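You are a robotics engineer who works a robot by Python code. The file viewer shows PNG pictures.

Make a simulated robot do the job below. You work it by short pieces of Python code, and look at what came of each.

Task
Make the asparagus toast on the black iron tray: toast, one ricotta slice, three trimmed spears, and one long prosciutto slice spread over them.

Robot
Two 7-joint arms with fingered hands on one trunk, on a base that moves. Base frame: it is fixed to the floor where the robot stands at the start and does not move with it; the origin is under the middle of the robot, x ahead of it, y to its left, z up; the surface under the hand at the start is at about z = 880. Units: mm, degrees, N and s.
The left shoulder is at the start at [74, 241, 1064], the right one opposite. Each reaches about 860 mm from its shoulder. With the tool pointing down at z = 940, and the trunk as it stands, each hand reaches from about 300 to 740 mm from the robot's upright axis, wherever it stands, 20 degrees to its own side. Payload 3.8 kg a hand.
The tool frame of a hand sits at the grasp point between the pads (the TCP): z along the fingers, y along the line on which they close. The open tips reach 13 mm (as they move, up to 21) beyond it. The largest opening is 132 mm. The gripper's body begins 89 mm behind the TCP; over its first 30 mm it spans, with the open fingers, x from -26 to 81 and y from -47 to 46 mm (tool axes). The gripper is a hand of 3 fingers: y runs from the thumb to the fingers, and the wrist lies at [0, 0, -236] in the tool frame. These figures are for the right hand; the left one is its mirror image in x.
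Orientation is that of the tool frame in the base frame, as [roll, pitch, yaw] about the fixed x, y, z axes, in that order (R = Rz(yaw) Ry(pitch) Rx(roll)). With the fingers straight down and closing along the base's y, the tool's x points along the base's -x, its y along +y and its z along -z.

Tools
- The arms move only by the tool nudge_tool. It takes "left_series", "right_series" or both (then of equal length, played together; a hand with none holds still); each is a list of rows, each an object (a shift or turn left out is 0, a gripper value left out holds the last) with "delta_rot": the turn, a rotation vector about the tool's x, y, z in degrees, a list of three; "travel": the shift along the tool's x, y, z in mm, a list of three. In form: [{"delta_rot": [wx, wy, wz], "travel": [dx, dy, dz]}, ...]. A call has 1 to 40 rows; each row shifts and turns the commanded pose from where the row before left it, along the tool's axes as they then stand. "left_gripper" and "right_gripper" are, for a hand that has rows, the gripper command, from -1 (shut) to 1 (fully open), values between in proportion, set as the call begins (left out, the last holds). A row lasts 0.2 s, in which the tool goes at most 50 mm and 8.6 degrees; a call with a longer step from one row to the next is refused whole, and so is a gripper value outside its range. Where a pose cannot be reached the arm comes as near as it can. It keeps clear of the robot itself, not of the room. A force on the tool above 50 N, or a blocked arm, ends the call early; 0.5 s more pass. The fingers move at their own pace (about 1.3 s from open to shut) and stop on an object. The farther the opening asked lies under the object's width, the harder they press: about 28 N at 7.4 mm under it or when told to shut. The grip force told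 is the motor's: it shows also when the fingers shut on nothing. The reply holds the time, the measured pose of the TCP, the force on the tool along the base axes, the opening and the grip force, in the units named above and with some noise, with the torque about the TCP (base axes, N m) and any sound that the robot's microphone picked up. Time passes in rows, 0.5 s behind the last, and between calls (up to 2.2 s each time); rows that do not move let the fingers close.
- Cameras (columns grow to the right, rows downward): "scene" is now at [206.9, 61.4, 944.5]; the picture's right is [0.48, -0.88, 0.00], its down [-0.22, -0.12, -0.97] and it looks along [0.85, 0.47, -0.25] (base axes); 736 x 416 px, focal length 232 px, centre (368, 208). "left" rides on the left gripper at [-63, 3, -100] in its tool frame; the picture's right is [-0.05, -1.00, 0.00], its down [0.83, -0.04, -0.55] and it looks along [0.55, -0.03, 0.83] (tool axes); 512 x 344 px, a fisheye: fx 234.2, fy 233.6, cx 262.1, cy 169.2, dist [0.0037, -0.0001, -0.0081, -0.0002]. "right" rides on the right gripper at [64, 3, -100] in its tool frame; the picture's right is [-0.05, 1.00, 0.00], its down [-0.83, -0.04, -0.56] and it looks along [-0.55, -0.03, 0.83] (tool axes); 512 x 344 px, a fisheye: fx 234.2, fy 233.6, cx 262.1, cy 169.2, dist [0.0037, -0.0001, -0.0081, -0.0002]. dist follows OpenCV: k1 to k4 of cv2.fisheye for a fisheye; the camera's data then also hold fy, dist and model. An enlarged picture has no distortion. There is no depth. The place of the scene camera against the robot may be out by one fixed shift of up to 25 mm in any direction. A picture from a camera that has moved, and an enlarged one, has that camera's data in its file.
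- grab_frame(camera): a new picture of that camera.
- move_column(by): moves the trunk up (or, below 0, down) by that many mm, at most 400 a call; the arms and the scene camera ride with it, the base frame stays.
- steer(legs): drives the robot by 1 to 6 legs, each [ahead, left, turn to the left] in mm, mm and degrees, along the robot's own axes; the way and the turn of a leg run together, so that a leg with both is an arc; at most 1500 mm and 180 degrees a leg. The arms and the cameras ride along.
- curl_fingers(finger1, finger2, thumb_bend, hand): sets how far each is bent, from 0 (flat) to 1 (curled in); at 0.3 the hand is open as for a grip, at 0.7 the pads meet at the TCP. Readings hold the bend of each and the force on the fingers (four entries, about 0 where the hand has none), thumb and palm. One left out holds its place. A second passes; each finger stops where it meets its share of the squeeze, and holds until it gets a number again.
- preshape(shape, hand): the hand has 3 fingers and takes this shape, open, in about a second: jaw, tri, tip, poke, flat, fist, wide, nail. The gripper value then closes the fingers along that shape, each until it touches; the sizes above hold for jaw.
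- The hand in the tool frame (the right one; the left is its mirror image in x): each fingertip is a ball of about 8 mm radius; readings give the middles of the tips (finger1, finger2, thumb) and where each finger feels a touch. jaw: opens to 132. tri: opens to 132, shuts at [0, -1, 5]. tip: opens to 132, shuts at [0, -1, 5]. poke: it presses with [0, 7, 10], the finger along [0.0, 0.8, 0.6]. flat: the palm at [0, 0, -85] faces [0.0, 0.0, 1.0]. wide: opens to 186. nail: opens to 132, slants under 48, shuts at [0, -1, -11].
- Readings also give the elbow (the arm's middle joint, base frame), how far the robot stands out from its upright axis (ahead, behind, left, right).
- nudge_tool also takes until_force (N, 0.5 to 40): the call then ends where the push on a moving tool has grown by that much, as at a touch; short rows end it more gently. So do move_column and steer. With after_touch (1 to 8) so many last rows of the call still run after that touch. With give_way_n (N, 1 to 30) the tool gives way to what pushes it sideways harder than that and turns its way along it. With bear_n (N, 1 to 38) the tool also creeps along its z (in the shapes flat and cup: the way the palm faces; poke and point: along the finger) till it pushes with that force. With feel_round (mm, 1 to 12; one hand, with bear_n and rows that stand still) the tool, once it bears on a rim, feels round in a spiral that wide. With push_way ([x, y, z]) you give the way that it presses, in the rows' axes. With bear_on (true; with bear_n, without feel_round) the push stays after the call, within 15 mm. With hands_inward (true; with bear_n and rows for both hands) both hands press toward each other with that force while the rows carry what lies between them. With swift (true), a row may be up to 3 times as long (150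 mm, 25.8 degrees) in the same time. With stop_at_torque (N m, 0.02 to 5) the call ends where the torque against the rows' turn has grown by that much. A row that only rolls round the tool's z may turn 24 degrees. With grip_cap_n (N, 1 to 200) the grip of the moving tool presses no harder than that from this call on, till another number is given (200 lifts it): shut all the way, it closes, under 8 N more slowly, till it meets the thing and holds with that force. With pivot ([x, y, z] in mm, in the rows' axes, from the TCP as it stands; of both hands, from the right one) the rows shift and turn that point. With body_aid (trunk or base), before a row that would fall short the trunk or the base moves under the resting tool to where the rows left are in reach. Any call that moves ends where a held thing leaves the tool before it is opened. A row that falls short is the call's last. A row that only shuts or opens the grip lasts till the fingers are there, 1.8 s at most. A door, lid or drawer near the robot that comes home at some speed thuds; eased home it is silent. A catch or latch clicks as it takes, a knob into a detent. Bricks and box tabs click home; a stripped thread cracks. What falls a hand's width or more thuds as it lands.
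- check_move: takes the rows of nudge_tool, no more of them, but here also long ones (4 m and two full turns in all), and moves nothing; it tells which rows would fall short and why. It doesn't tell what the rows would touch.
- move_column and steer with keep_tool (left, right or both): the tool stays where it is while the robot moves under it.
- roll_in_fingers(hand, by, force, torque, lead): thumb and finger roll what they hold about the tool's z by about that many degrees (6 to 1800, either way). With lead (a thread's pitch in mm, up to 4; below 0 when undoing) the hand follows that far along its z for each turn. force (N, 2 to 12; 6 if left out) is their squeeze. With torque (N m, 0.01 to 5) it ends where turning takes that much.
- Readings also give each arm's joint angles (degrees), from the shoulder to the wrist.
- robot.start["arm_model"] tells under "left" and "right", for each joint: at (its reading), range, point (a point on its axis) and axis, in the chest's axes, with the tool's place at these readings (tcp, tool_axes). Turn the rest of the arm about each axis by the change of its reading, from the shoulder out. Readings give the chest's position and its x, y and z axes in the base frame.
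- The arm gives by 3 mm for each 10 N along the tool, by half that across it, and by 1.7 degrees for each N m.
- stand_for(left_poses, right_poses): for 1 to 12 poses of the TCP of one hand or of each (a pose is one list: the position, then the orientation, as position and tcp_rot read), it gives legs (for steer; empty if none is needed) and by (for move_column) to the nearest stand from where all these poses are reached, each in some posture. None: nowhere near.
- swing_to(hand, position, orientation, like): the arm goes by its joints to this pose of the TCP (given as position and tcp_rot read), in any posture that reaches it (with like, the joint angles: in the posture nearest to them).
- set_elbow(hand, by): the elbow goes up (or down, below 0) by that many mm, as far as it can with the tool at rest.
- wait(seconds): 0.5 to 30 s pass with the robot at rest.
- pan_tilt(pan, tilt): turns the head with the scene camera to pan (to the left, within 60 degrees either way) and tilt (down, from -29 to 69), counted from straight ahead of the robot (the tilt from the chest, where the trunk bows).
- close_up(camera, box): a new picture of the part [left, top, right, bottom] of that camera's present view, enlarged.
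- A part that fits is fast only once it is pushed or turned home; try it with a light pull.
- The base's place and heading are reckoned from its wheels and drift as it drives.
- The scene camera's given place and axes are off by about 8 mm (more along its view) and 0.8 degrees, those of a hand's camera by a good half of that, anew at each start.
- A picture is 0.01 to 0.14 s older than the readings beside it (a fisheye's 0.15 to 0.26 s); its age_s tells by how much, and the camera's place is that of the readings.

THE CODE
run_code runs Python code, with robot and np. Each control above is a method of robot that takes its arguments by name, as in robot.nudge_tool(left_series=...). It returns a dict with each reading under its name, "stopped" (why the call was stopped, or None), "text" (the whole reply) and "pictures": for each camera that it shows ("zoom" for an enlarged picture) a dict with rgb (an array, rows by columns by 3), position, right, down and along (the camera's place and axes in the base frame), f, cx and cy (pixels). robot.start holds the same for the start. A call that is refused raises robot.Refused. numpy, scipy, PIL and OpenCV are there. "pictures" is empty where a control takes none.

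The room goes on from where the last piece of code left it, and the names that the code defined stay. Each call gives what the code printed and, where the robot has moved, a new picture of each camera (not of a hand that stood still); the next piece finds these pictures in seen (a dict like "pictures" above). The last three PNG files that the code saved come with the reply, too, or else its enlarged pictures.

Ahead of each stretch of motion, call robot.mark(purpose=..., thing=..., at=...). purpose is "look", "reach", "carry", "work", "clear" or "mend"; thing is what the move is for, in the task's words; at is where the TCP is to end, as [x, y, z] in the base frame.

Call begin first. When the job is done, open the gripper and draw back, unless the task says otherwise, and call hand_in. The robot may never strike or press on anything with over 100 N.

Request:
begin()

```text
The code runs in /workdir/runs/start0.
t: 0.0
left_position: [352.4, 448.4, 1204.5]
left_tcp_rot: [179.9, 0.0, -179.9]
left_ft_force: [0.8, -0.6, -0.9]
left_moment: [-0.03, 0.04, -0.01]
left_gripper_width: 131.9
left_finger_force: 0.1
left_shape: jaw
left_bend: [0.3, 0.3, 0.3]
left_finger forces: [0.0, 0.1, 0.1, 0.0, 0.0, 0.0]
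left_fingertips: [[-12.4, 74.2, 4.5], [11.7, 73.8, 4.6], [-0.1, -74.7, 4.1]]
left_joint angles: [42.7, 136.7, 5.7, 80.2, -46.2, 115.2, -81.2]
left_elbow: [91.5, 466.9, 1294.0]
right_position: [299.4, 47.9, 1120.3]
right_tcp_rot: [180.0, -0.1, 179.9]
right_ft_force: [-1.1, -0.3, -0.3]
right_moment: [0.0, 0.01, 0.01]
right_gripper_width: 131.9
right_finger_force: 0.0
right_shape: jaw
right_bend: [0.3, 0.3, 0.3]
right_finger forces: [0.1, 0.0, 0.1, 0.0, 0.0, 0.0]
right_fingertips: [[12.3, 74.4, 5.2], [-11.1, 74.1, 5.0], [-0.3, -74.6, 3.8]]
right_joint angles: [136.2, 29.0, -45.8, 100.5, -61.3, 115.2, -156.2]
right_elbow: [380.7, -202.9, 1217.6]
trunk travel left (down, up): [-375.0, 107.0]
robot x, y, heading: [2.6, 0.5, 0.1]
stands out: [455.0, 280.0, 541.0, 298.0]
chest position: [40.6, 0.4, 1074.4]
chest axes: [[0.8929, 0.0, -0.4503], [0.0, 1.0, 0.0], [0.4503, 0.0, 0.8929]]
head pan, tilt: [28.7, 14.3]
at 0 s; pictures: scene, right, left
```

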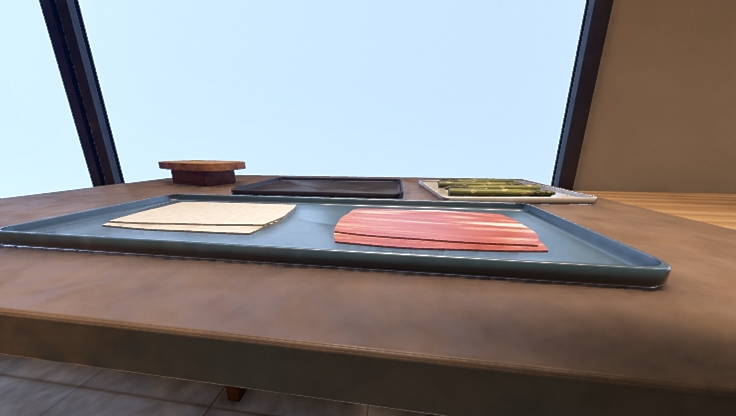

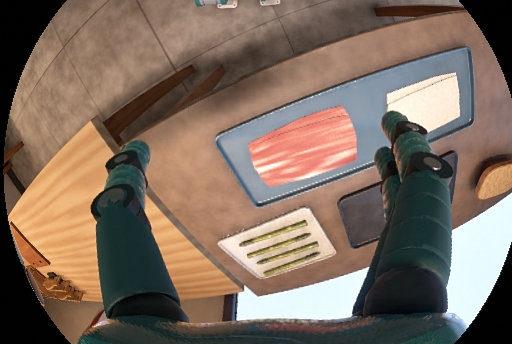

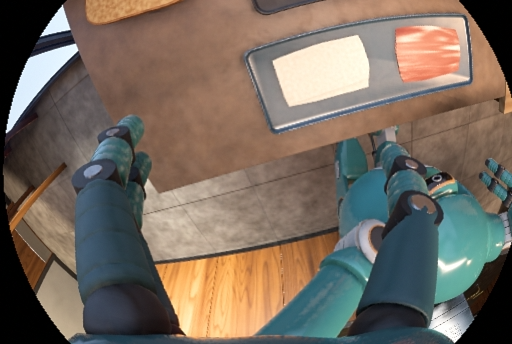

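```python
import numpy as np, json
from PIL import Image
print(robot.start.keys())
for k,v in robot.start['pictures'].items():
    print(k, {a:(b if a!='rgb' else b.shape) for a,b in v.items()})
print(robot.start['arm_model'])
r=robot.close_up(camera='scene', box=[130,130,430,270])
Image.fromarray(r['pictures']['zoom']['rgb']).save('a.png')
r=robot.close_up(camera='scene', box=[380,140,680,290])
Image.fromarray(r['pictures']['zoom']['rgb']).save('b.png')
r=robot.close_up(camera='right', box=[200,160,360,300])
Image.fromarray(r['pictures']['zoom']['rgb']).save('c.png')
print({a:(b if a!='rgb' else b.shape) for a,b in r['pictures']['zoom'].items()})
```

```text
dict_keys(['stopped', 'text', 't', 'left_position', 'left_tcp_rot', 'left_ft_force', 'left_moment', 'left_gripper_width', 'left_finger_force', 'left_shape', 'left_bend', 'left_finger forces', 'left_fingertips', 'left_joint angles', 'left_elbow', 'right_position', 'right_tcp_rot', 'right_ft_force', 'right_moment', 'right_gripper_width', 'right_finger_force', 'right_shape', 'right_bend', 'right_finger forces', 'right_fingertips', 'right_joint angles', 'right_elbow', 'trunk travel left (down, up)', 'robot x, y, heading', 'stands out', 'chest position', 'chest axes', 'head pan, tilt', 'pictures', 'arm_model'])
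scene {'position': array([206.9,  61.4, 944.5]), 'right': array([ 0.4808, -0.8768,  0.    ]), 'down': array([-0.2162, -0.1186, -0.9691]), 'along': array([ 0.8498,  0.4659, -0.2466]), 'f': 232.4, 'cx': 368.0, 'cy': 208.0, 'age_s': 0.025, 'rgb': (416, 736, 3)}
right {'position': array([ 236.8,   52.2, 1219.7]), 'right': array([5.270e-02, 9.986e-01, 5.000e-04]), 'down': array([ 0.8296, -0.0441,  0.5566]), 'along': array([ 0.5558, -0.0289, -0.8308]), 'f': 234.2, 'cx': 262.1, 'cy': 169.2, 'fy': 233.6, 'dist': array([ 0.0037, -0.0001, -0.0081, -0.0002]), 'model': 'fisheye', 'age_s': 0.218, 'rgb': (344, 512, 3)}
left {'position': array([ 416.7,  450.7, 1303.7]), 'right': array([ 0.0518, -0.9986, -0.    ]), 'down': array([-0.8306, -0.0431,  0.5553]), 'along': array([-0.5546, -0.0288, -0.8316]), 'f': 234.2, 'cx': 262.1, 'cy': 169.2, 'fy': 233.6, 'dist': array([ 0.0037, -0.0001, -0.0081, -0.0002]), 'model': 'fisheye', 'age_s': 0.178, 'rgb': (344, 512, 3)}
{'left': {'at': [42.66, 136.71, 5.68, 80.24, -46.23, 115.16, -81.22], 'range': [[-66.0, 170.0], [-23.0, 147.0], [-147.0, 147.0], [2.0, 144.0], [-164.0, 164.0], [-115.0, 115.0], [-172.0, 172.0]], 'point': [[20.0, 173.9, 0.0], [33.8, 241.3, 5.2], [1.5, 311.4, 63.5], [-53.9, 467.0, 220.1], [-9.2, 476.3, 308.7], [113.6, 448.3, 467.1], [138.4, 448.3, 418.0]], 'axis': [[0.0, -0.9553, -0.2955], [0.7353, -0.2003, 0.6474], [0.334, -0.7242, -0.6033], [0.6595, 0.6368, -0.3993], [-0.607, 0.138, -0.7826], [0.1361, 0.9883, 0.0687], [-0.4506, 0.0, 0.8927]], 'slides': [False, False, False, False, False, False, False], 'tcp': [220.1, 448.3, 256.1], 'tool_axes': [[-0.8927, -0.0003, -0.4506], [-0.0002, 1.0, -0.0001], [0.4506, 0.0, -0.8927]]}, 'right': {'at': [136.19, 28.97, -45.8, 100.45, -61.27, 115.16, -156.17], 'range': [[-66.0, 170.0], [-23.0,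 147.0], [-147.0, 147.0], [2.0, 144.0], [-164.0, 164.0], [-115.0, 115.0], [-172.0, 172.0]], 'point': [[20.0, -173.9, 0.0], [34.1, -232.5, 33.5], [99.7, -231.2, 104.7], [240.7, -203.2, 281.1], [209.0, -119.4, 324.9], [104.1, 48.1, 368.4], [128.9, 48.2, 319.3]], 'axis': [[0.0, -0.9553, 0.2955], [0.7216, -0.2046, -0.6614], [0.6777, 0.0136, 0.7352], [-0.6159, -0.5356, 0.5777], [-0.518, 0.8279, 0.2153], [-0.8166, -0.4036, -0.4128], [0.4509, 0.0007, -0.8926]], 'slides': [False, False, False, False, False, False, False], 'tcp': [210.7, 48.3, 157.5], 'tool_axes': [[-0.8926, 0.0005, -0.4509], [0.0001, 1.0, 0.0008], [0.4509, 0.0007, -0.8926]]}}
{'position': array([ 236.8,   52.2, 1219.7]), 'right': array([5.270e-02, 9.986e-01, 5.000e-04]), 'down': array([ 0.8296, -0.0441,  0.5566]), 'along': array([ 0.5558, -0.0289, -0.8308]), 'f': 634.5, 'cx': 193.3, 'cy': 55.8, 'age_s': 0.218, 'rgb': (512, 512, 3)}
at 0 s; pictures: a.png, b.png, c.png
```

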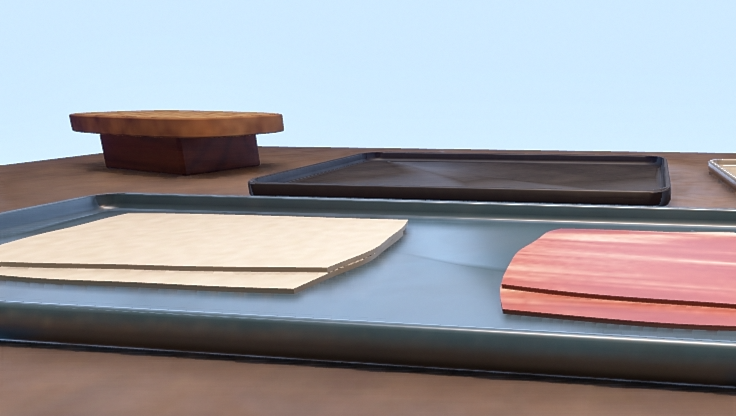

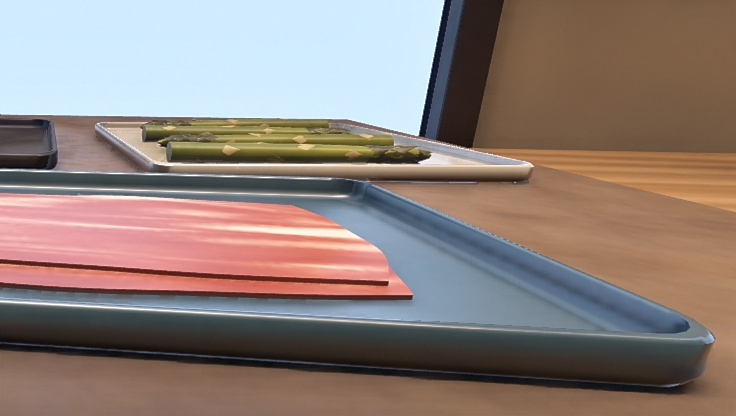

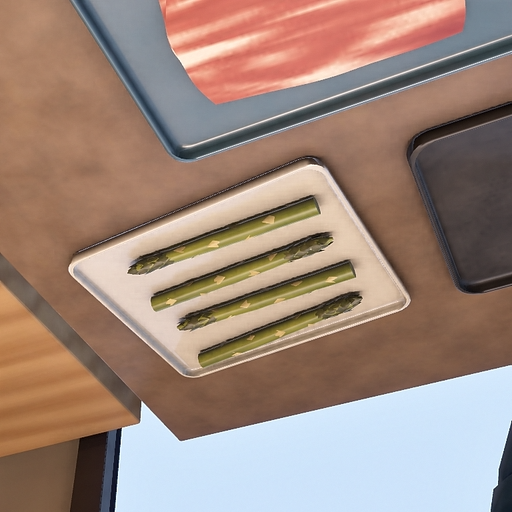

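```python
import cv2
from scipy.spatial.transform import Rotation as Rot
def proj(cam,P):
    P=np.asarray(P,float); d=P-cam['position']
    x=d@cam['right']; y=d@cam['down']; z=d@cam['along']
    if cam.get('model')=='fisheye':
        r=np.hypot(x,y); th=np.arctan2(r,z); k=cam['dist']
        td=th*(1+k[0]*th**2+k[1]*th**4+k[2]*th**6+k[3]*th**8)
        s=td/np.maximum(r,1e-9)
        return np.stack([cam['cx']+cam['f']*x*s, cam['cy']+cam['fy']*y*s],-1)
    z=np.where(z>1e-3,z,1e-3)
    return np.stack([cam['cx']+cam['f']*x/z, cam['cy']+cam.get('fy',cam['f'])*y/z],-1)
def ray(cam,u,v):
    x=(u-cam['cx'])/cam['f']; y=(v-cam['cy'])/cam.get('fy',cam['f'])
    if cam.get('model')=='fisheye':
        td=np.hypot(x,y); th=td; k=cam['dist']
        for i in range(20):
            th=td/(1+k[0]*th**2+k[1]*th**4+k[2]*th**6+k[3]*th**8)
        s=np.sin(th)/max(td,1e-9)
        d=x*s*cam['right']+y*s*cam['down']+np.cos(th)*cam['along']
    else:
        d=x*cam['right']+y*cam['down']+cam['along']
    return d/np.linalg.norm(d)
def onz(cam,u,v,z):
    d=ray(cam,u,v); return cam['position']+d*(z-cam['position'][2])/d[2]
def tri(obs):
    A=np.zeros((3,3)); b=np.zeros(3)
    for cam,u,v in obs:
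        d=ray(cam,u,v); M=np.eye(3)-np.outer(d,d); A+=M; b+=M@cam['position']
    p=np.linalg.solve(A,b)
    return p,[float(np.linalg.norm(np.cross(p-c['position'],ray(c,u,v)))) for c,u,v in obs]
def top(cam,z,xr,yr,s=1.5,grid=50,name=None):
    # up = +x, left=+y
    H=int((xr[1]-xr[0])*s); W=int((yr[1]-yr[0])*s)
    X=xr[1]-np.arange(H)/s; Y=yr[1]-np.arange(W)/s
    XX,YY=np.meshgrid(X,Y,indexing='ij')
    uv=proj(cam,np.stack([XX,YY,np.full_like(XX,z)],-1)).astype(np.float32)
    im=cv2.remap(cam['rgb'],uv[...,0],uv[...,1],cv2.INTER_CUBIC)
    if grid:
        ov=im.copy()
        for x in range(int(np.ceil(xr[0]/grid))*grid,int(xr[1])+1,grid):
            r=int(round((xr[1]-x)*s)); cv2.line(ov,(0,r),(W,r),(0,255,255),1); cv2.putText(im,str(x),(2,r-2),0,0.4,(255,255,0),1); cv2.putText(ov,str(x),(2,r-2),0,0.4,(255,255,0),1)
        for y in range(int(np.ceil(yr[0]/grid))*grid,int(yr[1])+1,grid):
            c=int(round((yr[1]-y)*s)); cv2.line(ov,(c,0),(c,H),(0,255,255),1); cv2.putText(im,str(y),(c+2,12),0,0.4,(255,255,0),1); cv2.putText(ov,str(y),(c+2,12),0,0.4,(255,255,0),1)
        im=cv2.addWeighted(im,0.7,ov,0.3,0)
    if name: Image.fromarray(im).save(name)
    return im
S0=robot.start['pictures']
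top(S0['right'],880,(200,850),(-200,650),1.2,name='a.png')
top(S0['left'],880,(200,850),(-100,750),1.2,name='b.png')
top(S0['scene'],880,(200,850),(-200,650),1.2,name='c.png')
```

```text
at 0 s; pictures: a.png, b.png, c.png
```

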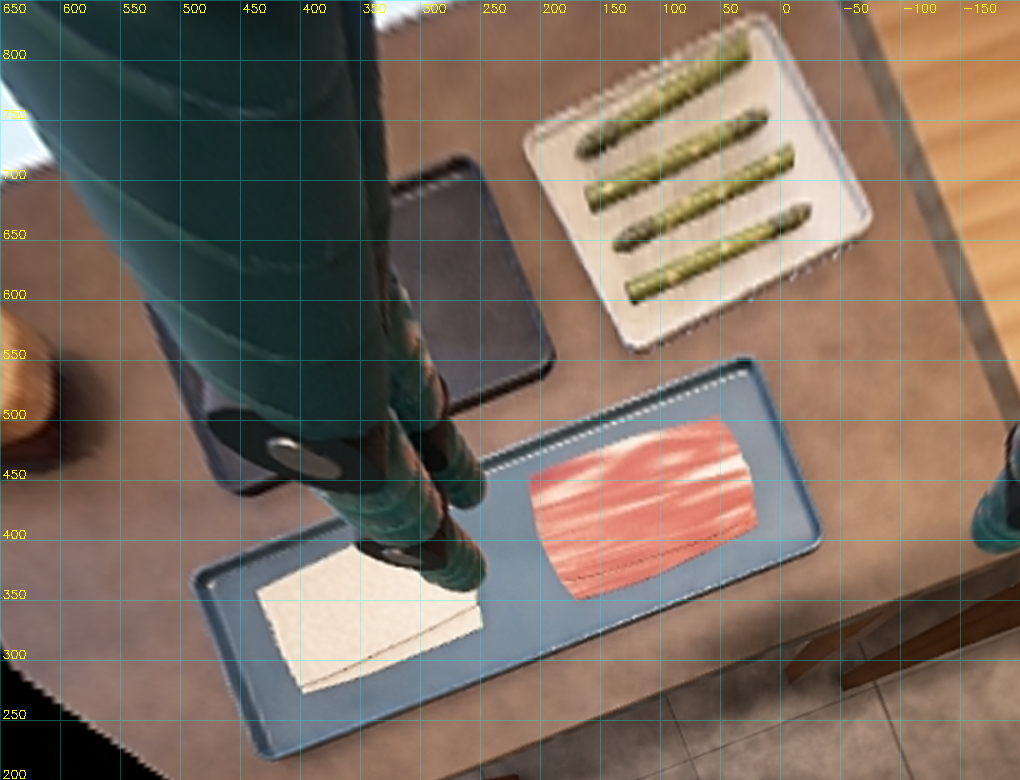

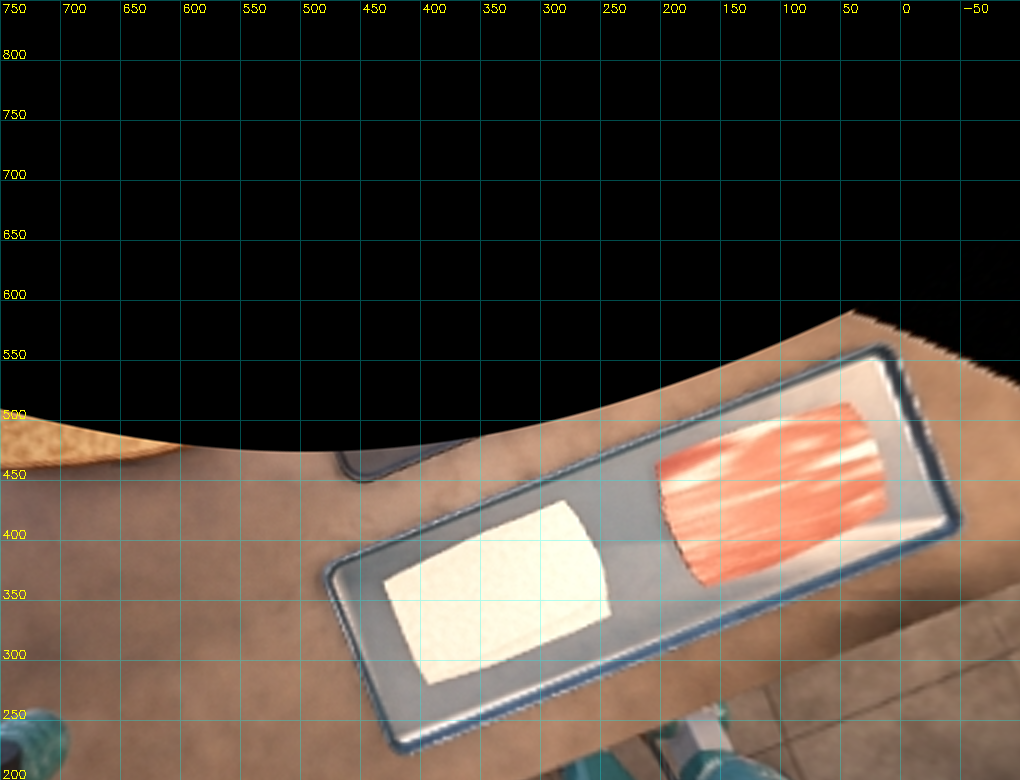

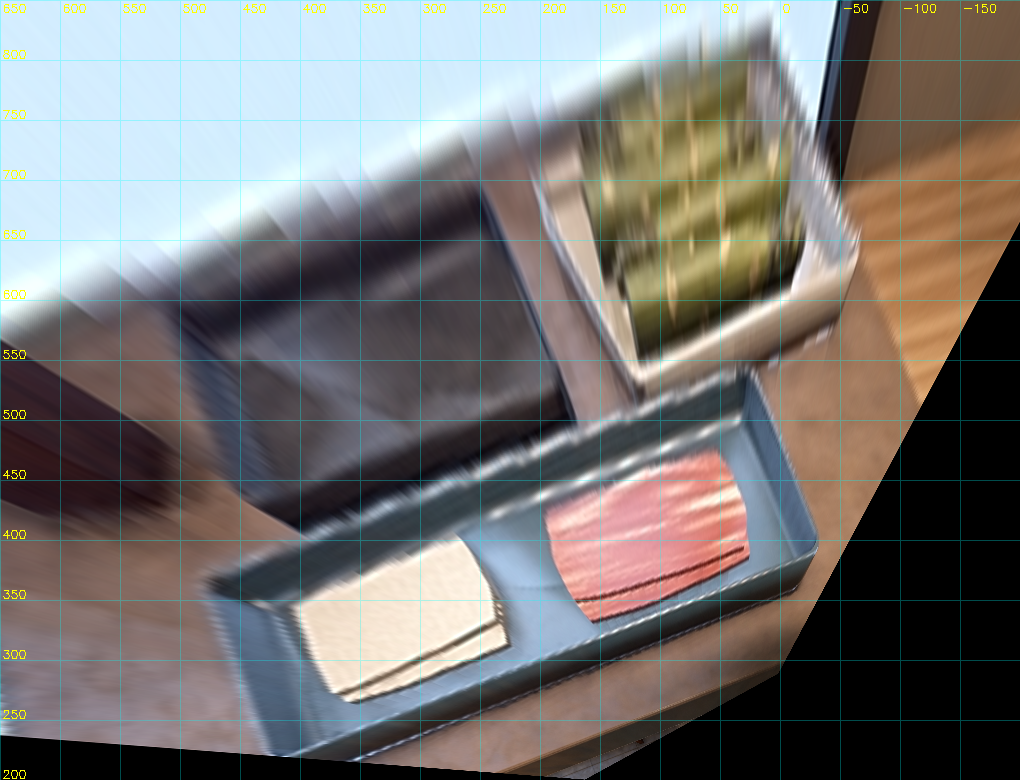

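```python
def cu(cam,box,name):
    r=robot.close_up(camera=cam, box=box)
    z=r['pictures']['zoom']; Image.fromarray(z['rgb']).save(name); return z
Z1=cu('left',[300,110,512,344],'a.png')
Z2=cu('scene',[140,140,262,209],'b.png')
Z3=cu('scene',[410,150,600,230],'c.png')
```

```text
at 0 s; pictures: a.png, b.png, c.png
```

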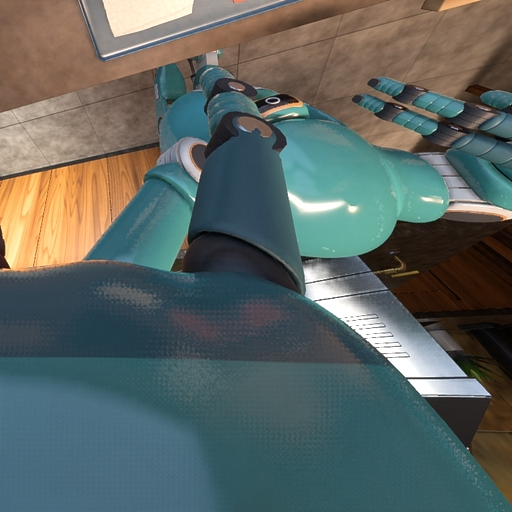

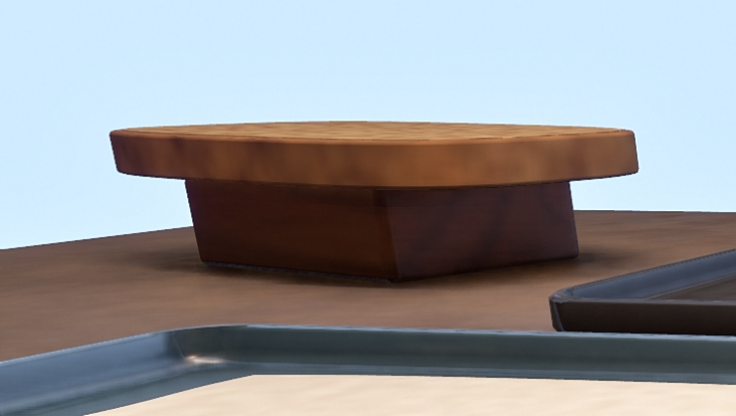

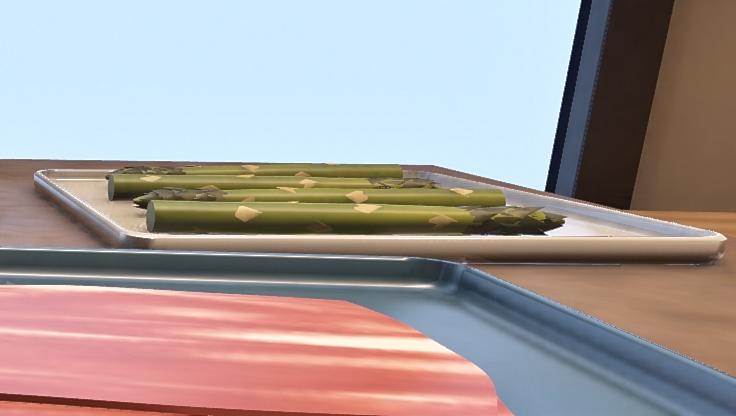

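```python
Z4=cu('right',[240,90,370,200],'a.png')
Z5=cu('left',[260,20,380,120],'b.png')
Z6=cu('right',[230,205,330,290],'c.png')
```

```text
at 0 s; pictures: a.png, b.png, c.png
```

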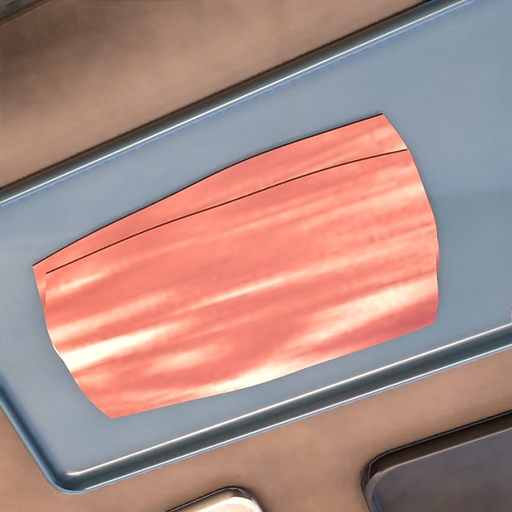

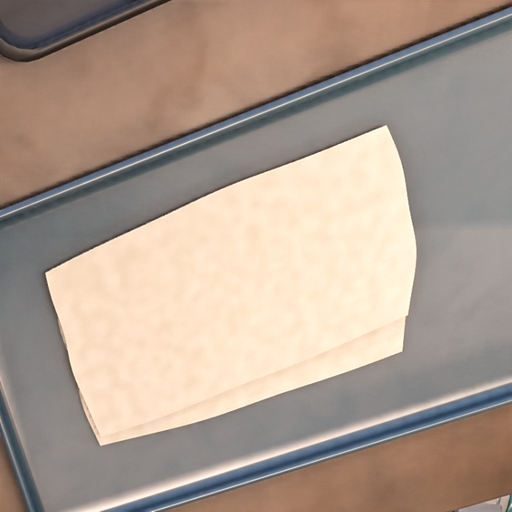

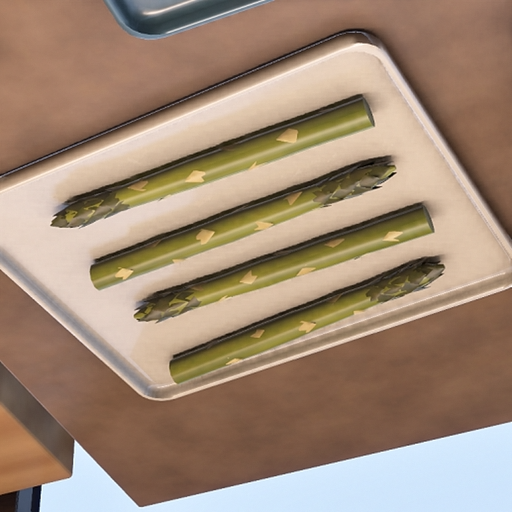

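```python
Z7=cu('left',[380,5,480,105],'a.png')
Z8=cu('right',[375,40,480,145],'b.png')
Z9=cu('right',[430,130,512,212],'c.png')
```

```text
at 0 s; pictures: a.png, b.png, c.png
```

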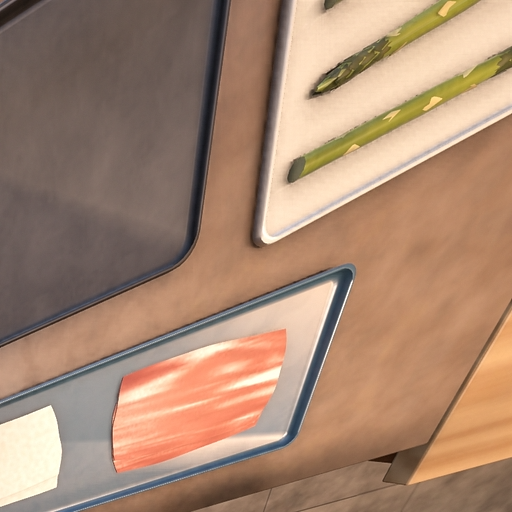

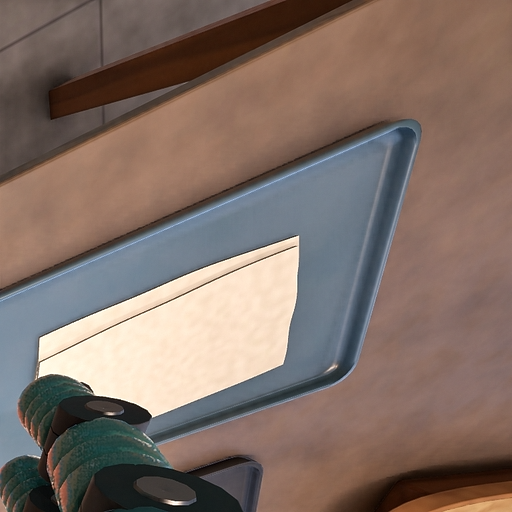

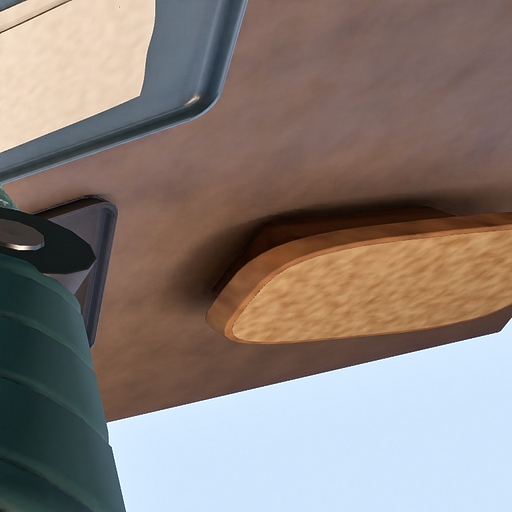

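```python
for nm,o in dict(
 ric_farleft=[(Z5,46,271),(Z8,284,364)],
 ric_nearleft_bot=[(Z5,101,445),(Z8,299,236)],
 ric_nearright_bot=[(Z5,402,351),(Z8,39,337)],
 ric_nearright_top=[(Z5,408,316),(Z8,39,361)],
 pro_farleft=[(Z4,436,324),(Z7,122,376)],
 pro_farright=[(Z4,110,417),(Z7,286,329)],
 pro_nearleft_bot=[(Z4,384,114),(Z7,117,472)],
 pro_nearright_bot=[(Z4,33,265),(Z7,256,425)],
 sp1butt=[(Z6,368,110),(Z7,295,170),(Z3,151,216)],
 sp2tip=[(Z6,397,166),(Z7,311,94),(Z3,133,200)],
).items():
    p,e=tri(o); print(nm,p.round(1),np.round(e,1))
Z10=cu('left',[60,0,200,100],'a.png')
Z11=cu('left',[200,0,400,120],'b.png')
Z12=cu('left',[100,0,420,200],'c.png')
for z in (Z10,Z11,Z12): print(z['f'],z['cx'],z['cy'])
```

```text
ric_farleft [361.3 431.1 884. ] [4.8 4.8]
ric_nearleft_bot [276.7 393.2 883.2] [4. 4.]
ric_nearright_bot [333.  244.3 883.4] [5.5 5.5]
ric_nearright_top [350.  248.1 885.5] [5.6 5.6]
pro_farleft [459.9 209.  882.1] [5.6 5.6]
pro_farright [508.5  50.5 883.1] [6.3 6.3]
pro_nearleft_bot [356.3 167.8 883.5] [6.5 6.5]
pro_nearright_bot [419.6  17.7 882.6] [7.4 7.4]
sp1butt [610.8 124.8 878.3] [3.9 8.3 4.8]
sp2tip [648.3 140.5 878.5] [3.4 6.9 4.3]
274.6 588.6 588.6
430.2 143.5 528.8
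239.3 261.3 373.6
at 0 s; pictures: a.png, b.png, c.png
```

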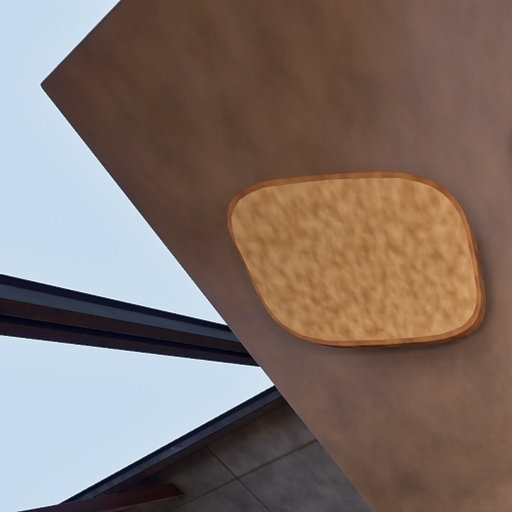

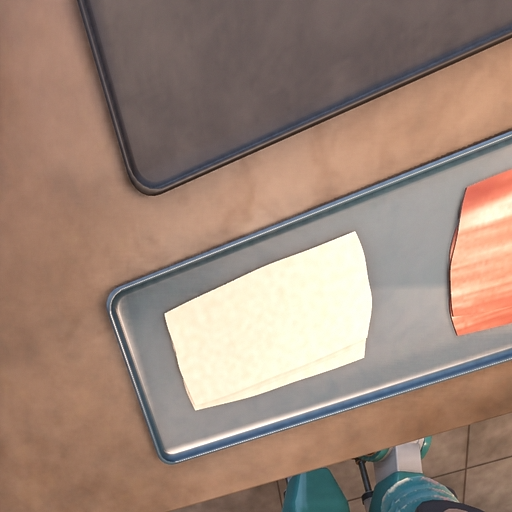

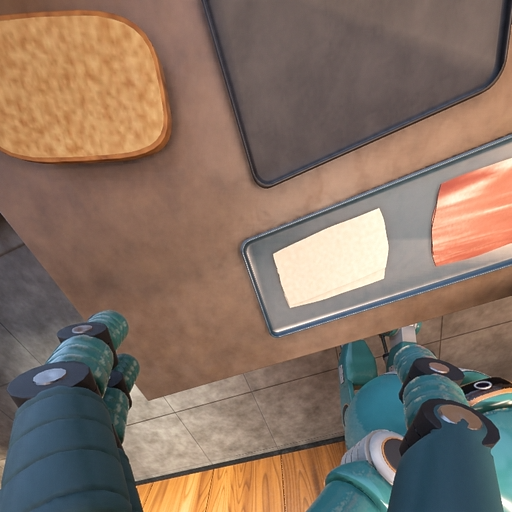

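```python
print(Z2['f'],Z2['cx'],Z2['cy'])
for z in (910,915,920,925):
    print(z, onz(Z10,355,260,z).round(1), onz(Z9,236,335,z).round(1))
top(Z10,918,(400,650),(520,820),3,grid=25,name='a.png')
top(Z9,918,(400,650),(520,820),3,grid=25,name='b.png')
Z13=cu('left',[240,0,500,140],'c.png')
top(Z13,882,(380,800),(100,560),2,grid=50,name='c.png')
# heights from scene
for nm,(u,v) in dict(top_corner=(385,138),bot_corner=(385,187),block_foot=(398,281)).items():
    d=ray(Z2,u,v); print(nm,d.round(4),[ (Z2['position']+d*t).round(1) for t in (580,600,620)])
```

```text
1401.0 1374.8 410.0
910 [520.7 680.2 910. ] [563.  605.9 910. ]
915 [519.4 677.3 915. ] [557.8 596.9 915. ]
920 [518.1 674.4 920. ] [552.5 588.  920. ]
925 [516.8 671.5 925. ] [547.2 579.1 925. ]
top_corner [ 0.4454  0.8941 -0.0472] [array([465.2, 580. , 917.2]), array([474.1, 597.9, 916.2]), array([483. , 615.7, 915.3])]
bot_corner [ 0.441   0.8944 -0.0748] [array([462.7, 580.1, 901.1]), array([471.5, 598. , 899.6]), array([480.3, 615.9, 898.1])]
block_foot [ 0.4372  0.8901 -0.1287] [array([460.5, 577.7, 869.8]), array([469.2, 595.5, 867.3]), array([478. , 613.3, 864.7])]
at 0 s; pictures: a.png, b.png, c.png
```

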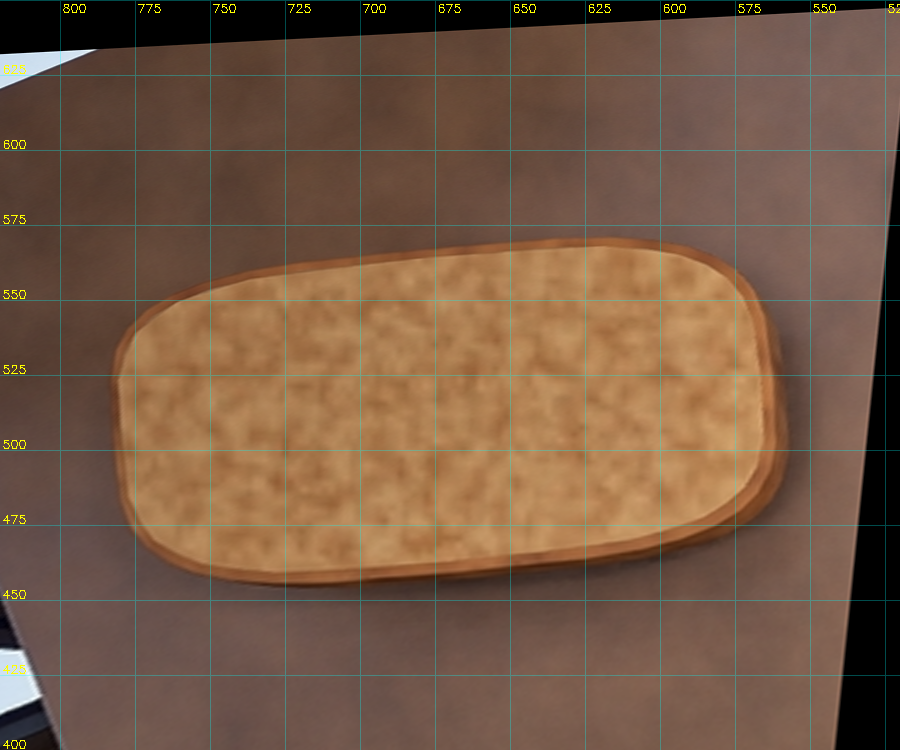

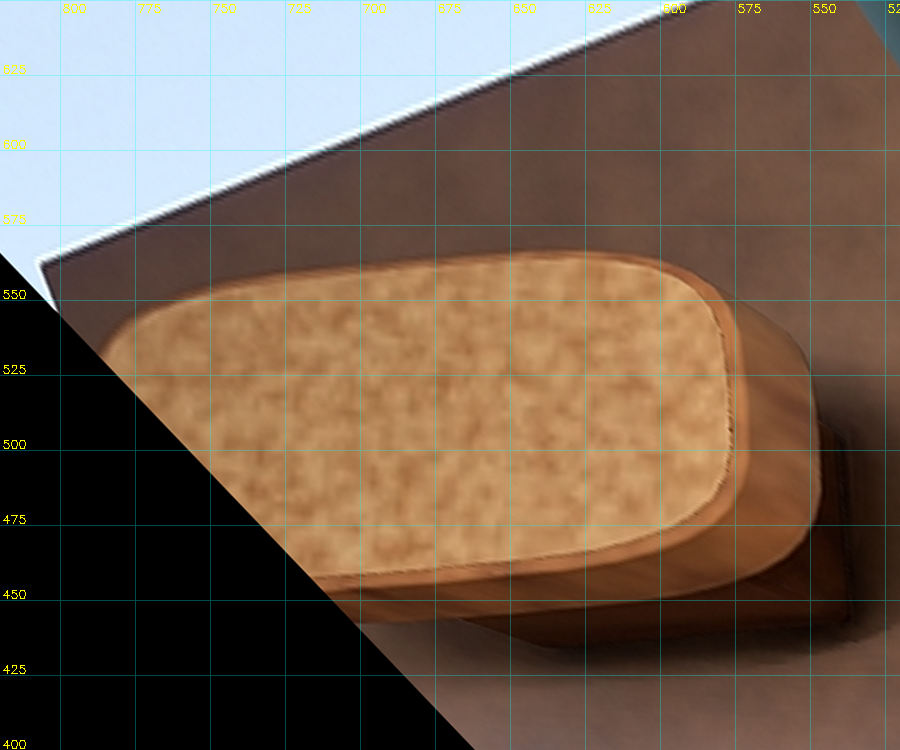

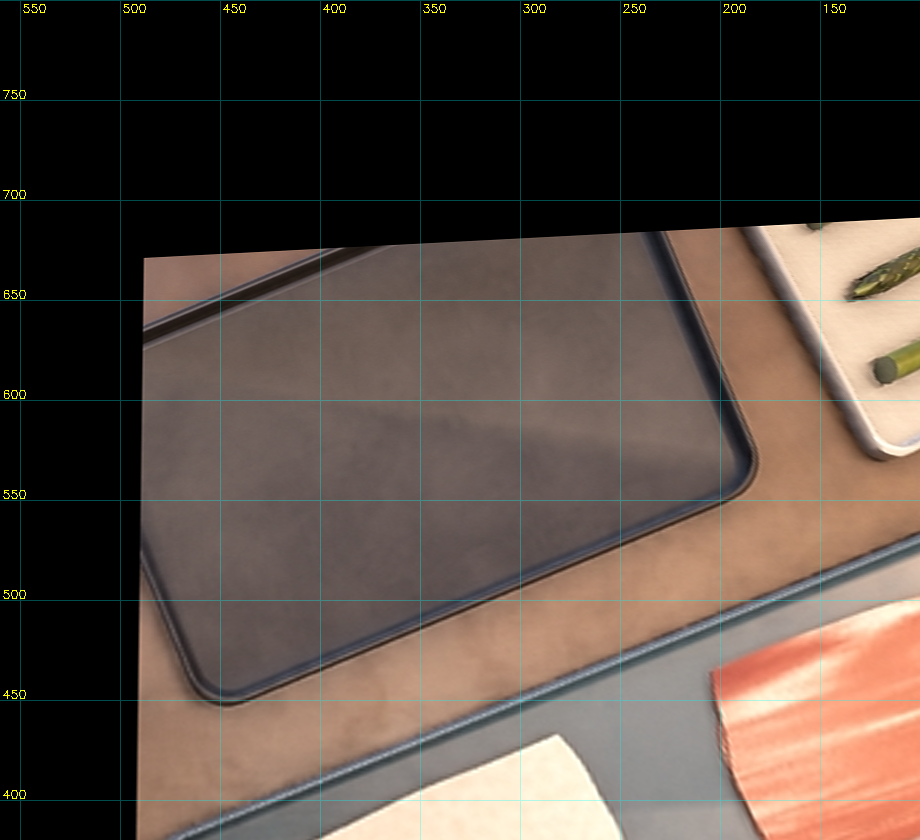

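```python
Z14=cu('scene',[190,185,312,254],'a.png')
Z15=cu('scene',[440,195,562,264],'b.png')
Z16=cu('scene',[90,185,212,254],'c.png')
```

```text
at 0 s; pictures: a.png, b.png, c.png
```

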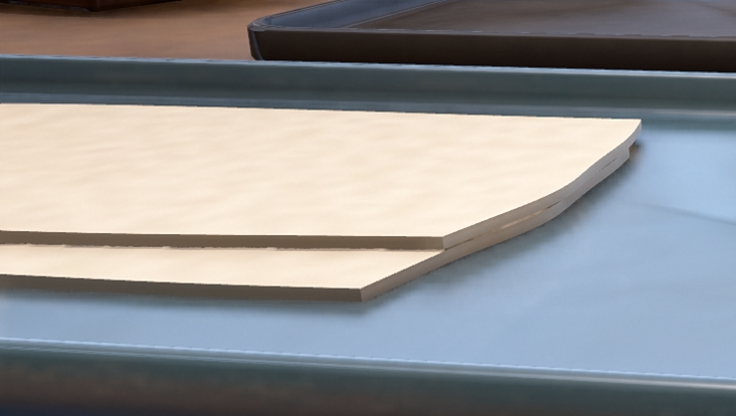

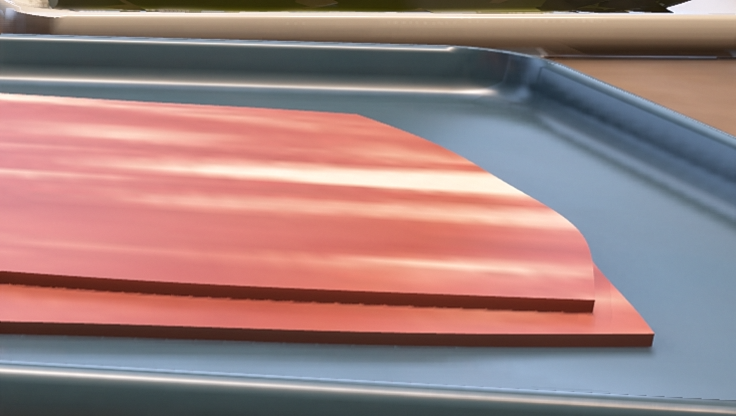

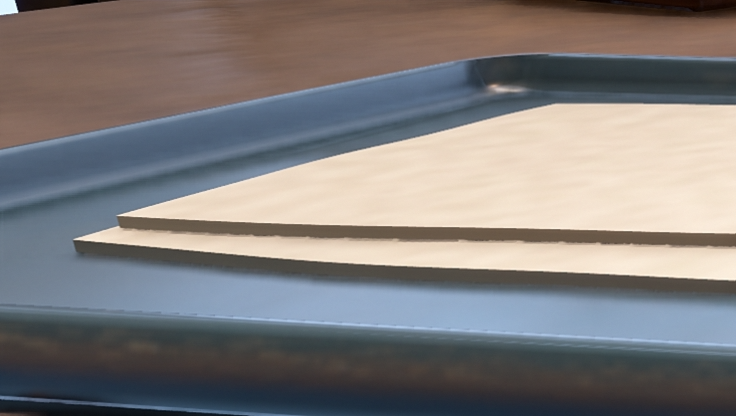

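```python
def Rrpy(rpy): return Rot.from_euler('xyz',rpy,degrees=True).as_matrix()
def rpy(R): return Rot.from_matrix(R).as_euler('xyz',degrees=True)
def Rdown(ydeg,tx=0,ty=0):
    # tool y at heading ydeg, z down; then tilts about tool x, tool y
    y=np.array([np.cos(np.radians(ydeg)),np.sin(np.radians(ydeg)),0]); z=np.array([0,0,-1.]); x=np.cross(y,z)
    return np.stack([x,y,z],1)@Rot.from_rotvec([tx,ty,0],degrees=True).as_matrix()
def pose(p,R): return [float(a) for a in list(p)+list(rpy(R))]
print(Rdown(90).round(2), rpy(Rdown(90)))
for nm,p,h in [('toast',(512,670,920),5),('toast',(512,670,920),185),('toast up',(512,670,970),5),('toast up',(512,670,970),185),('tray',(590,355,890),22),('tray',(590,355,890),202),('sp1',(640,55,890),25),('sp1',(640,55,890),205),('sp3',(715,85,890),22),('sp3',(715,85,890),202),('ric',(355,338,890),22),('ric',(355,338,890),202),('ric',(355,338,890),112)]:
    try:
        r=robot.stand_for(left_poses=[pose(p,Rdown(h))]); print(nm,h,r['text'])
    except Exception as e: print(nm,h,e)
```

```text
[[-1.  0.  0.]
 [ 0.  1.  0.]
 [ 0.  0. -1.]] [180.   0. 180.]
toast 5 legs: [[75.0, 150.0, 0.0]]
by: 0.0
toast 185 legs: [[75.0, 150.0, 0.0]]
by: 0.0
toast up 5 legs: [[75.0, 150.0, 0.0]]
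by: 0.0
toast up 185 legs: [[75.0, 150.0, 0.0]]
by: 0.0
tray 22 legs: [[75.0, 0.0, 0.0]]
by: 0.0
tray 202 legs: [[75.0, 0.0, 0.0]]
by: 0.0
sp1 25 legs: [[75.0, -150.0, 0.0]]
by: 0.0
sp1 205 legs: [[75.0, -150.0, 0.0]]
by: 0.0
sp3 22 legs: [[75.0, 0.0, 0.0], [0.0, 0.0, -30.0]]
by: 0.0
sp3 202 legs: [[75.0, 0.0, 0.0], [0.0, 0.0, -30.0]]
by: 0.0
ric 22 legs: []
by: 0.0
ric 202 legs: []
by: 0.0
ric 112 legs: []
by: 0.0
at 0 s; pictures: scene
```

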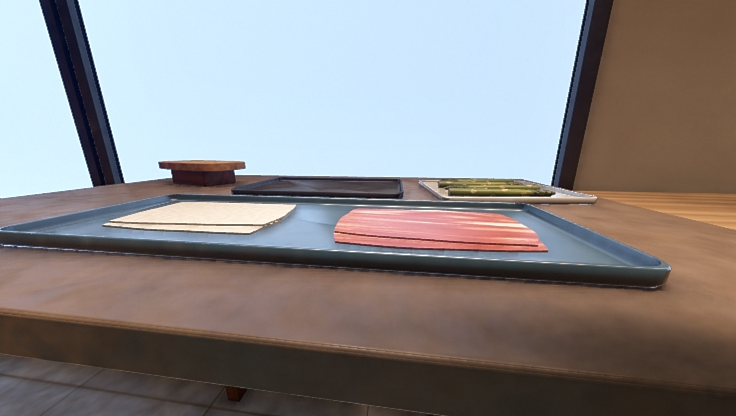

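```python
from scipy.optimize import least_squares
AM=robot.start['arm_model']
ST=dict(robot.start)
def fk(hand,q,chest=None):
    m=AM[hand]; R=np.eye(3); t=np.zeros(3); pts=[]
    for i in range(7):
        a=np.array(m['axis'][i]); a=a/np.linalg.norm(a); p=np.array(m['point'][i])
        pts.append(R@p+t)
        Ri=Rot.from_rotvec(a*np.radians(q[i]-m['at'][i])).as_matrix()
        t=t+R@(p-Ri@p); R=R@Ri
    tcp=R@np.array(m['tcp'])+t; Rt=R@np.array(m['tool_axes']).T
    cp,cR=chest if chest else (np.array(ST['chest position']),np.array(ST['chest axes']).T)
    return cR@tcp+cp, cR@Rt, [cR@p+cp for p in pts]
p,R,pts=fk('left',ST['left_joint angles']); print(p,R.round(3),np.round(pts))
def ik(hand,p,R,q0,chest=None,w=0.02):
    rg=np.array(AM[hand]['range']); q0=np.clip(q0,rg[:,0]+.01,rg[:,1]-.01)
    def f(q):
        pp,RR,_=fk(hand,q,chest)
        return np.r_[pp-p, 5*np.degrees(Rot.from_matrix(RR.T@R).as_rotvec()), w*(q-q0)]
    s=least_squares(f,q0,bounds=(rg[:,0],rg[:,1]))
    return s.x, np.linalg.norm(s.fun[:3]), np.linalg.norm(s.fun[3:6])/5
def cur(hand): return np.array(ST[hand+'_position'],float), Rrpy(ST[hand+'_tcp_rot'])
def rows_between(p0,R0,poses):
    rows=[]
    for p,R in poses:
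        rows.append(dict(travel=[float(a) for a in R0.T@(np.array(p)-p0)], delta_rot=[float(a) for a in np.degrees(Rot.from_matrix(R0.T@R).as_rotvec())]))
        p0=np.array(p,float); R0=R
    return rows
p0,R0=cur('left')
for nm,p,h in [('toast',(512,670,920),5),('toast',(512,670,920),185),('tray',(590,355,890),22),('tray',(590,355,890),202),('sp1',(640,55,890),25),('sp1',(640,55,890),205),('sp3',(715,85,890),22)]:
    q,e,er=ik('left',np.array(p),Rdown(h),ST['left_joint angles'])
    print(nm,h,q.round(0),round(e,1),round(er,1))
    r=robot.check_move(left_series=rows_between(p0,R0,[(p,Rdown(h))])); print(r['text'])
```

```text
[ 352.30410637  448.60889881 1204.2809888 ] [[-1.    -0.     0.001]
 [-0.     1.    -0.001]
 [-0.001 -0.001 -1.   ]] [[  58.  174. 1065.]
 [  73.  242. 1064.]
 [  71.  312. 1130.]
 [  91.  467. 1295.]
 [ 171.  477. 1354.]
 [ 352.  449. 1441.]
 [ 352.  449. 1386.]]
toast 5 [  74.   98.  -43.   70.  -89.   91. -172.] 47.8 11.6
left hand would fall short: row 1 (row 1: joint 7 at its end (1 is at the shoulder); short by 94.0 mm and 20.0 degrees; another posture of the arm reaches the last pose; with body_aid the robot looks for a place from which the rows are in reach)
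left fingertips at the last pose, as now bent (base frame): [[588.0, 664.0, 914.0], [586.0, 687.0, 914.0], [438.0, 663.0, 915.0]]
toast 185 [  90.   81.  -36.   31. -108.  103.  -25.] 0.0 0.0
left hand would fall short: row 1 (row 1: joint 2 at its end (1 is at the shoulder); short by 23.0 mm and 6.0 degrees; another posture of the arm reaches the last pose; with body_aid the robot looks for a place from which the rows are in reach)
left fingertips at the last pose, as now bent (base frame): [[438.0, 675.0, 914.0], [440.0, 651.0, 914.0], [588.0, 676.0, 915.0]]
tray 22 [ -53.  147.   72.   64.  -64.   80. -140.] 0.1 0.0
every row is in reach
left fingertips at the last pose, as now bent (base frame): [[664.0, 370.0, 885.0], [655.0, 393.0, 885.0], [521.0, 326.0, 886.0]]
tray 202 [-53. 147.  71.  64. -64.  80.  40.] 0.1 0.0
every row is in reach
left fingertips at the last pose, as now bent (base frame): [[517.0, 338.0, 885.0], [526.0, 315.0, 885.0], [660.0, 382.0, 886.0]]
sp1 25 [ -57.  147.   90.   96.  -78.   64. -101.] 125.8 18.8
left hand would fall short: row 1 (row 1: joint 2 at its end (1 is at the shoulder); short by 250.0 mm and 28.0 degrees; another posture of the arm reaches the last pose; with body_aid the robot looks for a place from which the rows are in reach)
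left fingertips at the last pose, as now bent (base frame): [[712.0, 74.0, 885.0], [702.0, 96.0, 885.0], [572.0, 22.0, 886.0]]
sp1 205 [-57. 147.  90.  96. -78.  64.  79.] 125.8 18.8
left hand would fall short: row 1 (row 1: joint 2 at its end (1 is at the shoulder); short by 249.0 mm and 49.0 degrees; another posture of the arm reaches the last pose; with body_aid the robot looks for a place from which the rows are in reach)
left fingertips at the last pose, as now bent (base frame): [[568.0, 34.0, 885.0], [578.0, 12.0, 885.0], [708.0, 86.0, 886.0]]
sp3 22 [ -59.  147.   90.   88.  -78.   61. -112.] 148.5 21.8
left hand would fall short: row 1 (row 1: joint 2 at its end (1 is at the shoulder); short by 291.0 mm and 32.0 degrees; no clear posture reaches the last pose from here; it does with the base 100.0 mm ahead and 0.0 to the left; it does with the tool turned by [11.0, -28.0, 0.0] degrees about the base axes; with body_aid the robot looks for a place from which the rows are in reach)
left fingertips at the last pose, as now bent (base frame): [[788.0, 100.0, 885.0], [779.0, 123.0, 885.0], [646.0, 56.0, 886.0]]
at 0 s; pictures: scene
```

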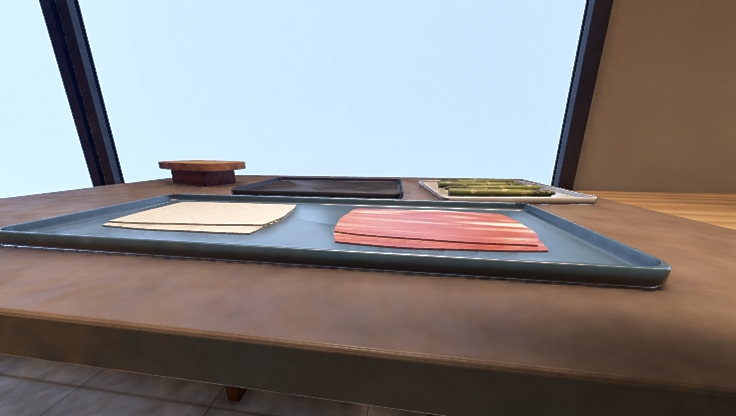

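```python
rng=np.random.default_rng(0)
def chest_for(dx,dy,th):
    Rz=Rot.from_euler('z',th,degrees=True).as_matrix()
    return (Rz@np.array([38,0,1074.4])+np.array([2.6+dx,0.5+dy,0]), Rz@np.array(robot.start['chest axes']).T)
def best(hand,p,R,chest,n=6):
    rg=np.array(AM[hand]['range']); out=[]
    mid=rg.mean(1); half=(rg[:,1]-rg[:,0])/2
    for i in range(n):
        q0=np.array([100,60,-40,60,-80,90,0.])+(rng.normal(size=7)*25 if i else 0)
        q0=np.clip(q0,rg[:,0]+1,rg[:,1]-1)
        def f(q):
            pp,RR,_=fk(hand,q,chest)
            m=np.minimum(q-rg[:,0],rg[:,1]-q)
            return np.r_[pp-p,5*np.degrees(Rot.from_matrix(RR.T@R).as_rotvec()),0.05*np.maximum(0,40-m)]
        s=least_squares(f,q0,bounds=(rg[:,0],rg[:,1]),max_nfev=60)
        out.append((s.cost,s.x,np.linalg.norm(s.fun[:6])))
    out.sort(key=lambda a:a[0]); c,q,e=out[0]
    return q,e,np.minimum(q-rg[:,0],rg[:,1]-q).min()
T=[('toast',(512,670,920),185),('toastup',(512,670,960),185),('tray',(590,355,890),202),('trayup',(590,355,1060),202),('sp1',(640,55,890),205),('sp3',(715,85,890),202),('ric',(355,338,890),202),('ricup',(355,338,1050),202),('pro',(435,112,890),202),('proup',(435,112,1060),202)]
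for st in [(0,0,0),(0,0,-20),(0,0,-25)]:
    ch=chest_for(*st); print(st)
    for nm,p,h in T:
        q,e,m=best('left',np.array(p,float),Rdown(h),ch,2); print('  ',nm,q.round(0),round(e,1),round(m), fk('left',q,ch)[2][3].round(0))
for uv in [(192,68),(224,68),(376,12)]:
    print(uv,onz(S0['right'],*uv,0).round(0))
Zb=cu('right',[60,0,300,170],'a.png')
Zc=cu('left',[320,110,420,200],'b.png')
```

```text
(0, 0, 0)
   toast [ 117.   85. -109.   32.  -61.   89.  -26.] 0.0 26 [ 271.  494. 1147.]
   toastup [ 121.   83. -110.   24.  -63.   95.  -29.] 0.1 20 [ 283.  481. 1158.]
   tray [ 128.   75. -108.   78.  -68.   78.   46.] 0.0 37 [ 311.  448. 1179.]
   trayup [ 144.   72. -107.   63.  -63.   99.   40.] 0.0 16 [ 304.  420. 1239.]
   sp1 [ 132.   33. -108.   52.  -58.   79.   66.] 0.0 36 [ 400.  229. 1168.]
   sp3 [123.  18. -87.  11. -77.  90.  41.] 18.3 9 [ 402.  160. 1106.]
   ric [ 32. 112.  -2. 132. -73.  79.  70.] 0.1 12 [ 138.  538. 1177.]
   ricup [131. 107. -72. 123. -59. 107.  71.] 0.0 8 [ 152.  534. 1187.]
   pro [131.  64. -95. 118. -75.  76. 100.] 0.0 26 [ 349.  391. 1193.]
   proup [144.  65. -84. 105. -58.  96.  94.] 0.0 19 [ 321.  385. 1252.]
(0, 0, -20)
   toast [ 48. 118. -71.  44. -37.  80. -34.] 0.0 29 [ 292.  470. 1183.]
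   toastup [ 37. 119. -60.  38. -35.  86. -35.] 0.0 28 [ 296.  463. 1191.]
   tray [ 39. 112. -21.  93. -70.  80.  49.] 0.0 35 [ 314.  462. 1170.]
   trayup [132. 107. -84.  83. -76. 111.  48.] 0.0 4 [ 330.  450. 1182.]
   sp1 [ 130.   69. -107.   84.  -68.   76.   81.] 0.0 39 [ 455.  282. 1188.]
   sp3 [ 125.   63. -105.   61.  -66.   80.   61.] 0.1 35 [ 470.  252. 1164.]
   ric [111. 147. -90. 144. -77.  80.  62.] 7.4 0 [ 119.  499. 1173.]
   ricup [108. 147. -56. 130. -52. 104.  59.] 0.0 0 [ 115.  491. 1195.]
   pro [131.  94. -99. 136. -77.  77. 108.] 0.0 8 [ 387.  401. 1186.]
   proup [  2. 130.  54. 114. -49.  93.  94.] 0.0 17 [ 324.  388. 1262.]
(0, 0, -25)
   toast [ 42. 121. -87.  43. -16.  77. -43.] 0.0 26 [ 320.  444. 1195.]
   toastup [ 35. 122. -82.  38. -14.  84. -44.] 0.0 25 [ 323.  439. 1201.]
   tray [ 92. 120. -78.  98. -71.  77.  47.] 0.0 27 [ 313.  454. 1182.]
   trayup [ 51. 128. -25.  82. -56.  96.  40.] 0.0 19 [ 302.  421. 1247.]
   sp1 [ 130.   78. -107.   90.  -70.   77.   84.] 0.0 38 [ 464.  290. 1185.]
   sp3 [ 125.   73. -105.   68.  -68.   80.   64.] 0.0 35 [ 479.  263. 1168.]
   ric [107. 147. -90. 143. -77.  81.  65.] 39.3 0 [ 162.  484. 1183.]
   ricup [123. 147. -63. 130. -54. 115.  66.] 14.2 0 [ 161.  493. 1151.]
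   pro [ 131.  103. -100.  140.  -78.   79.  109.] 0.0 4 [ 389.  403. 1179.]
   proup [135. 100. -70. 125. -55. 106. 108.] 0.0 9 [ 391.  392. 1200.]
(192, 68) [ 395. -323.    0.]
(224, 68) [ 415. -153.    0.]
(376, 12) [102. 651.   0.]
at 0 s; pictures: a.png, b.png
```

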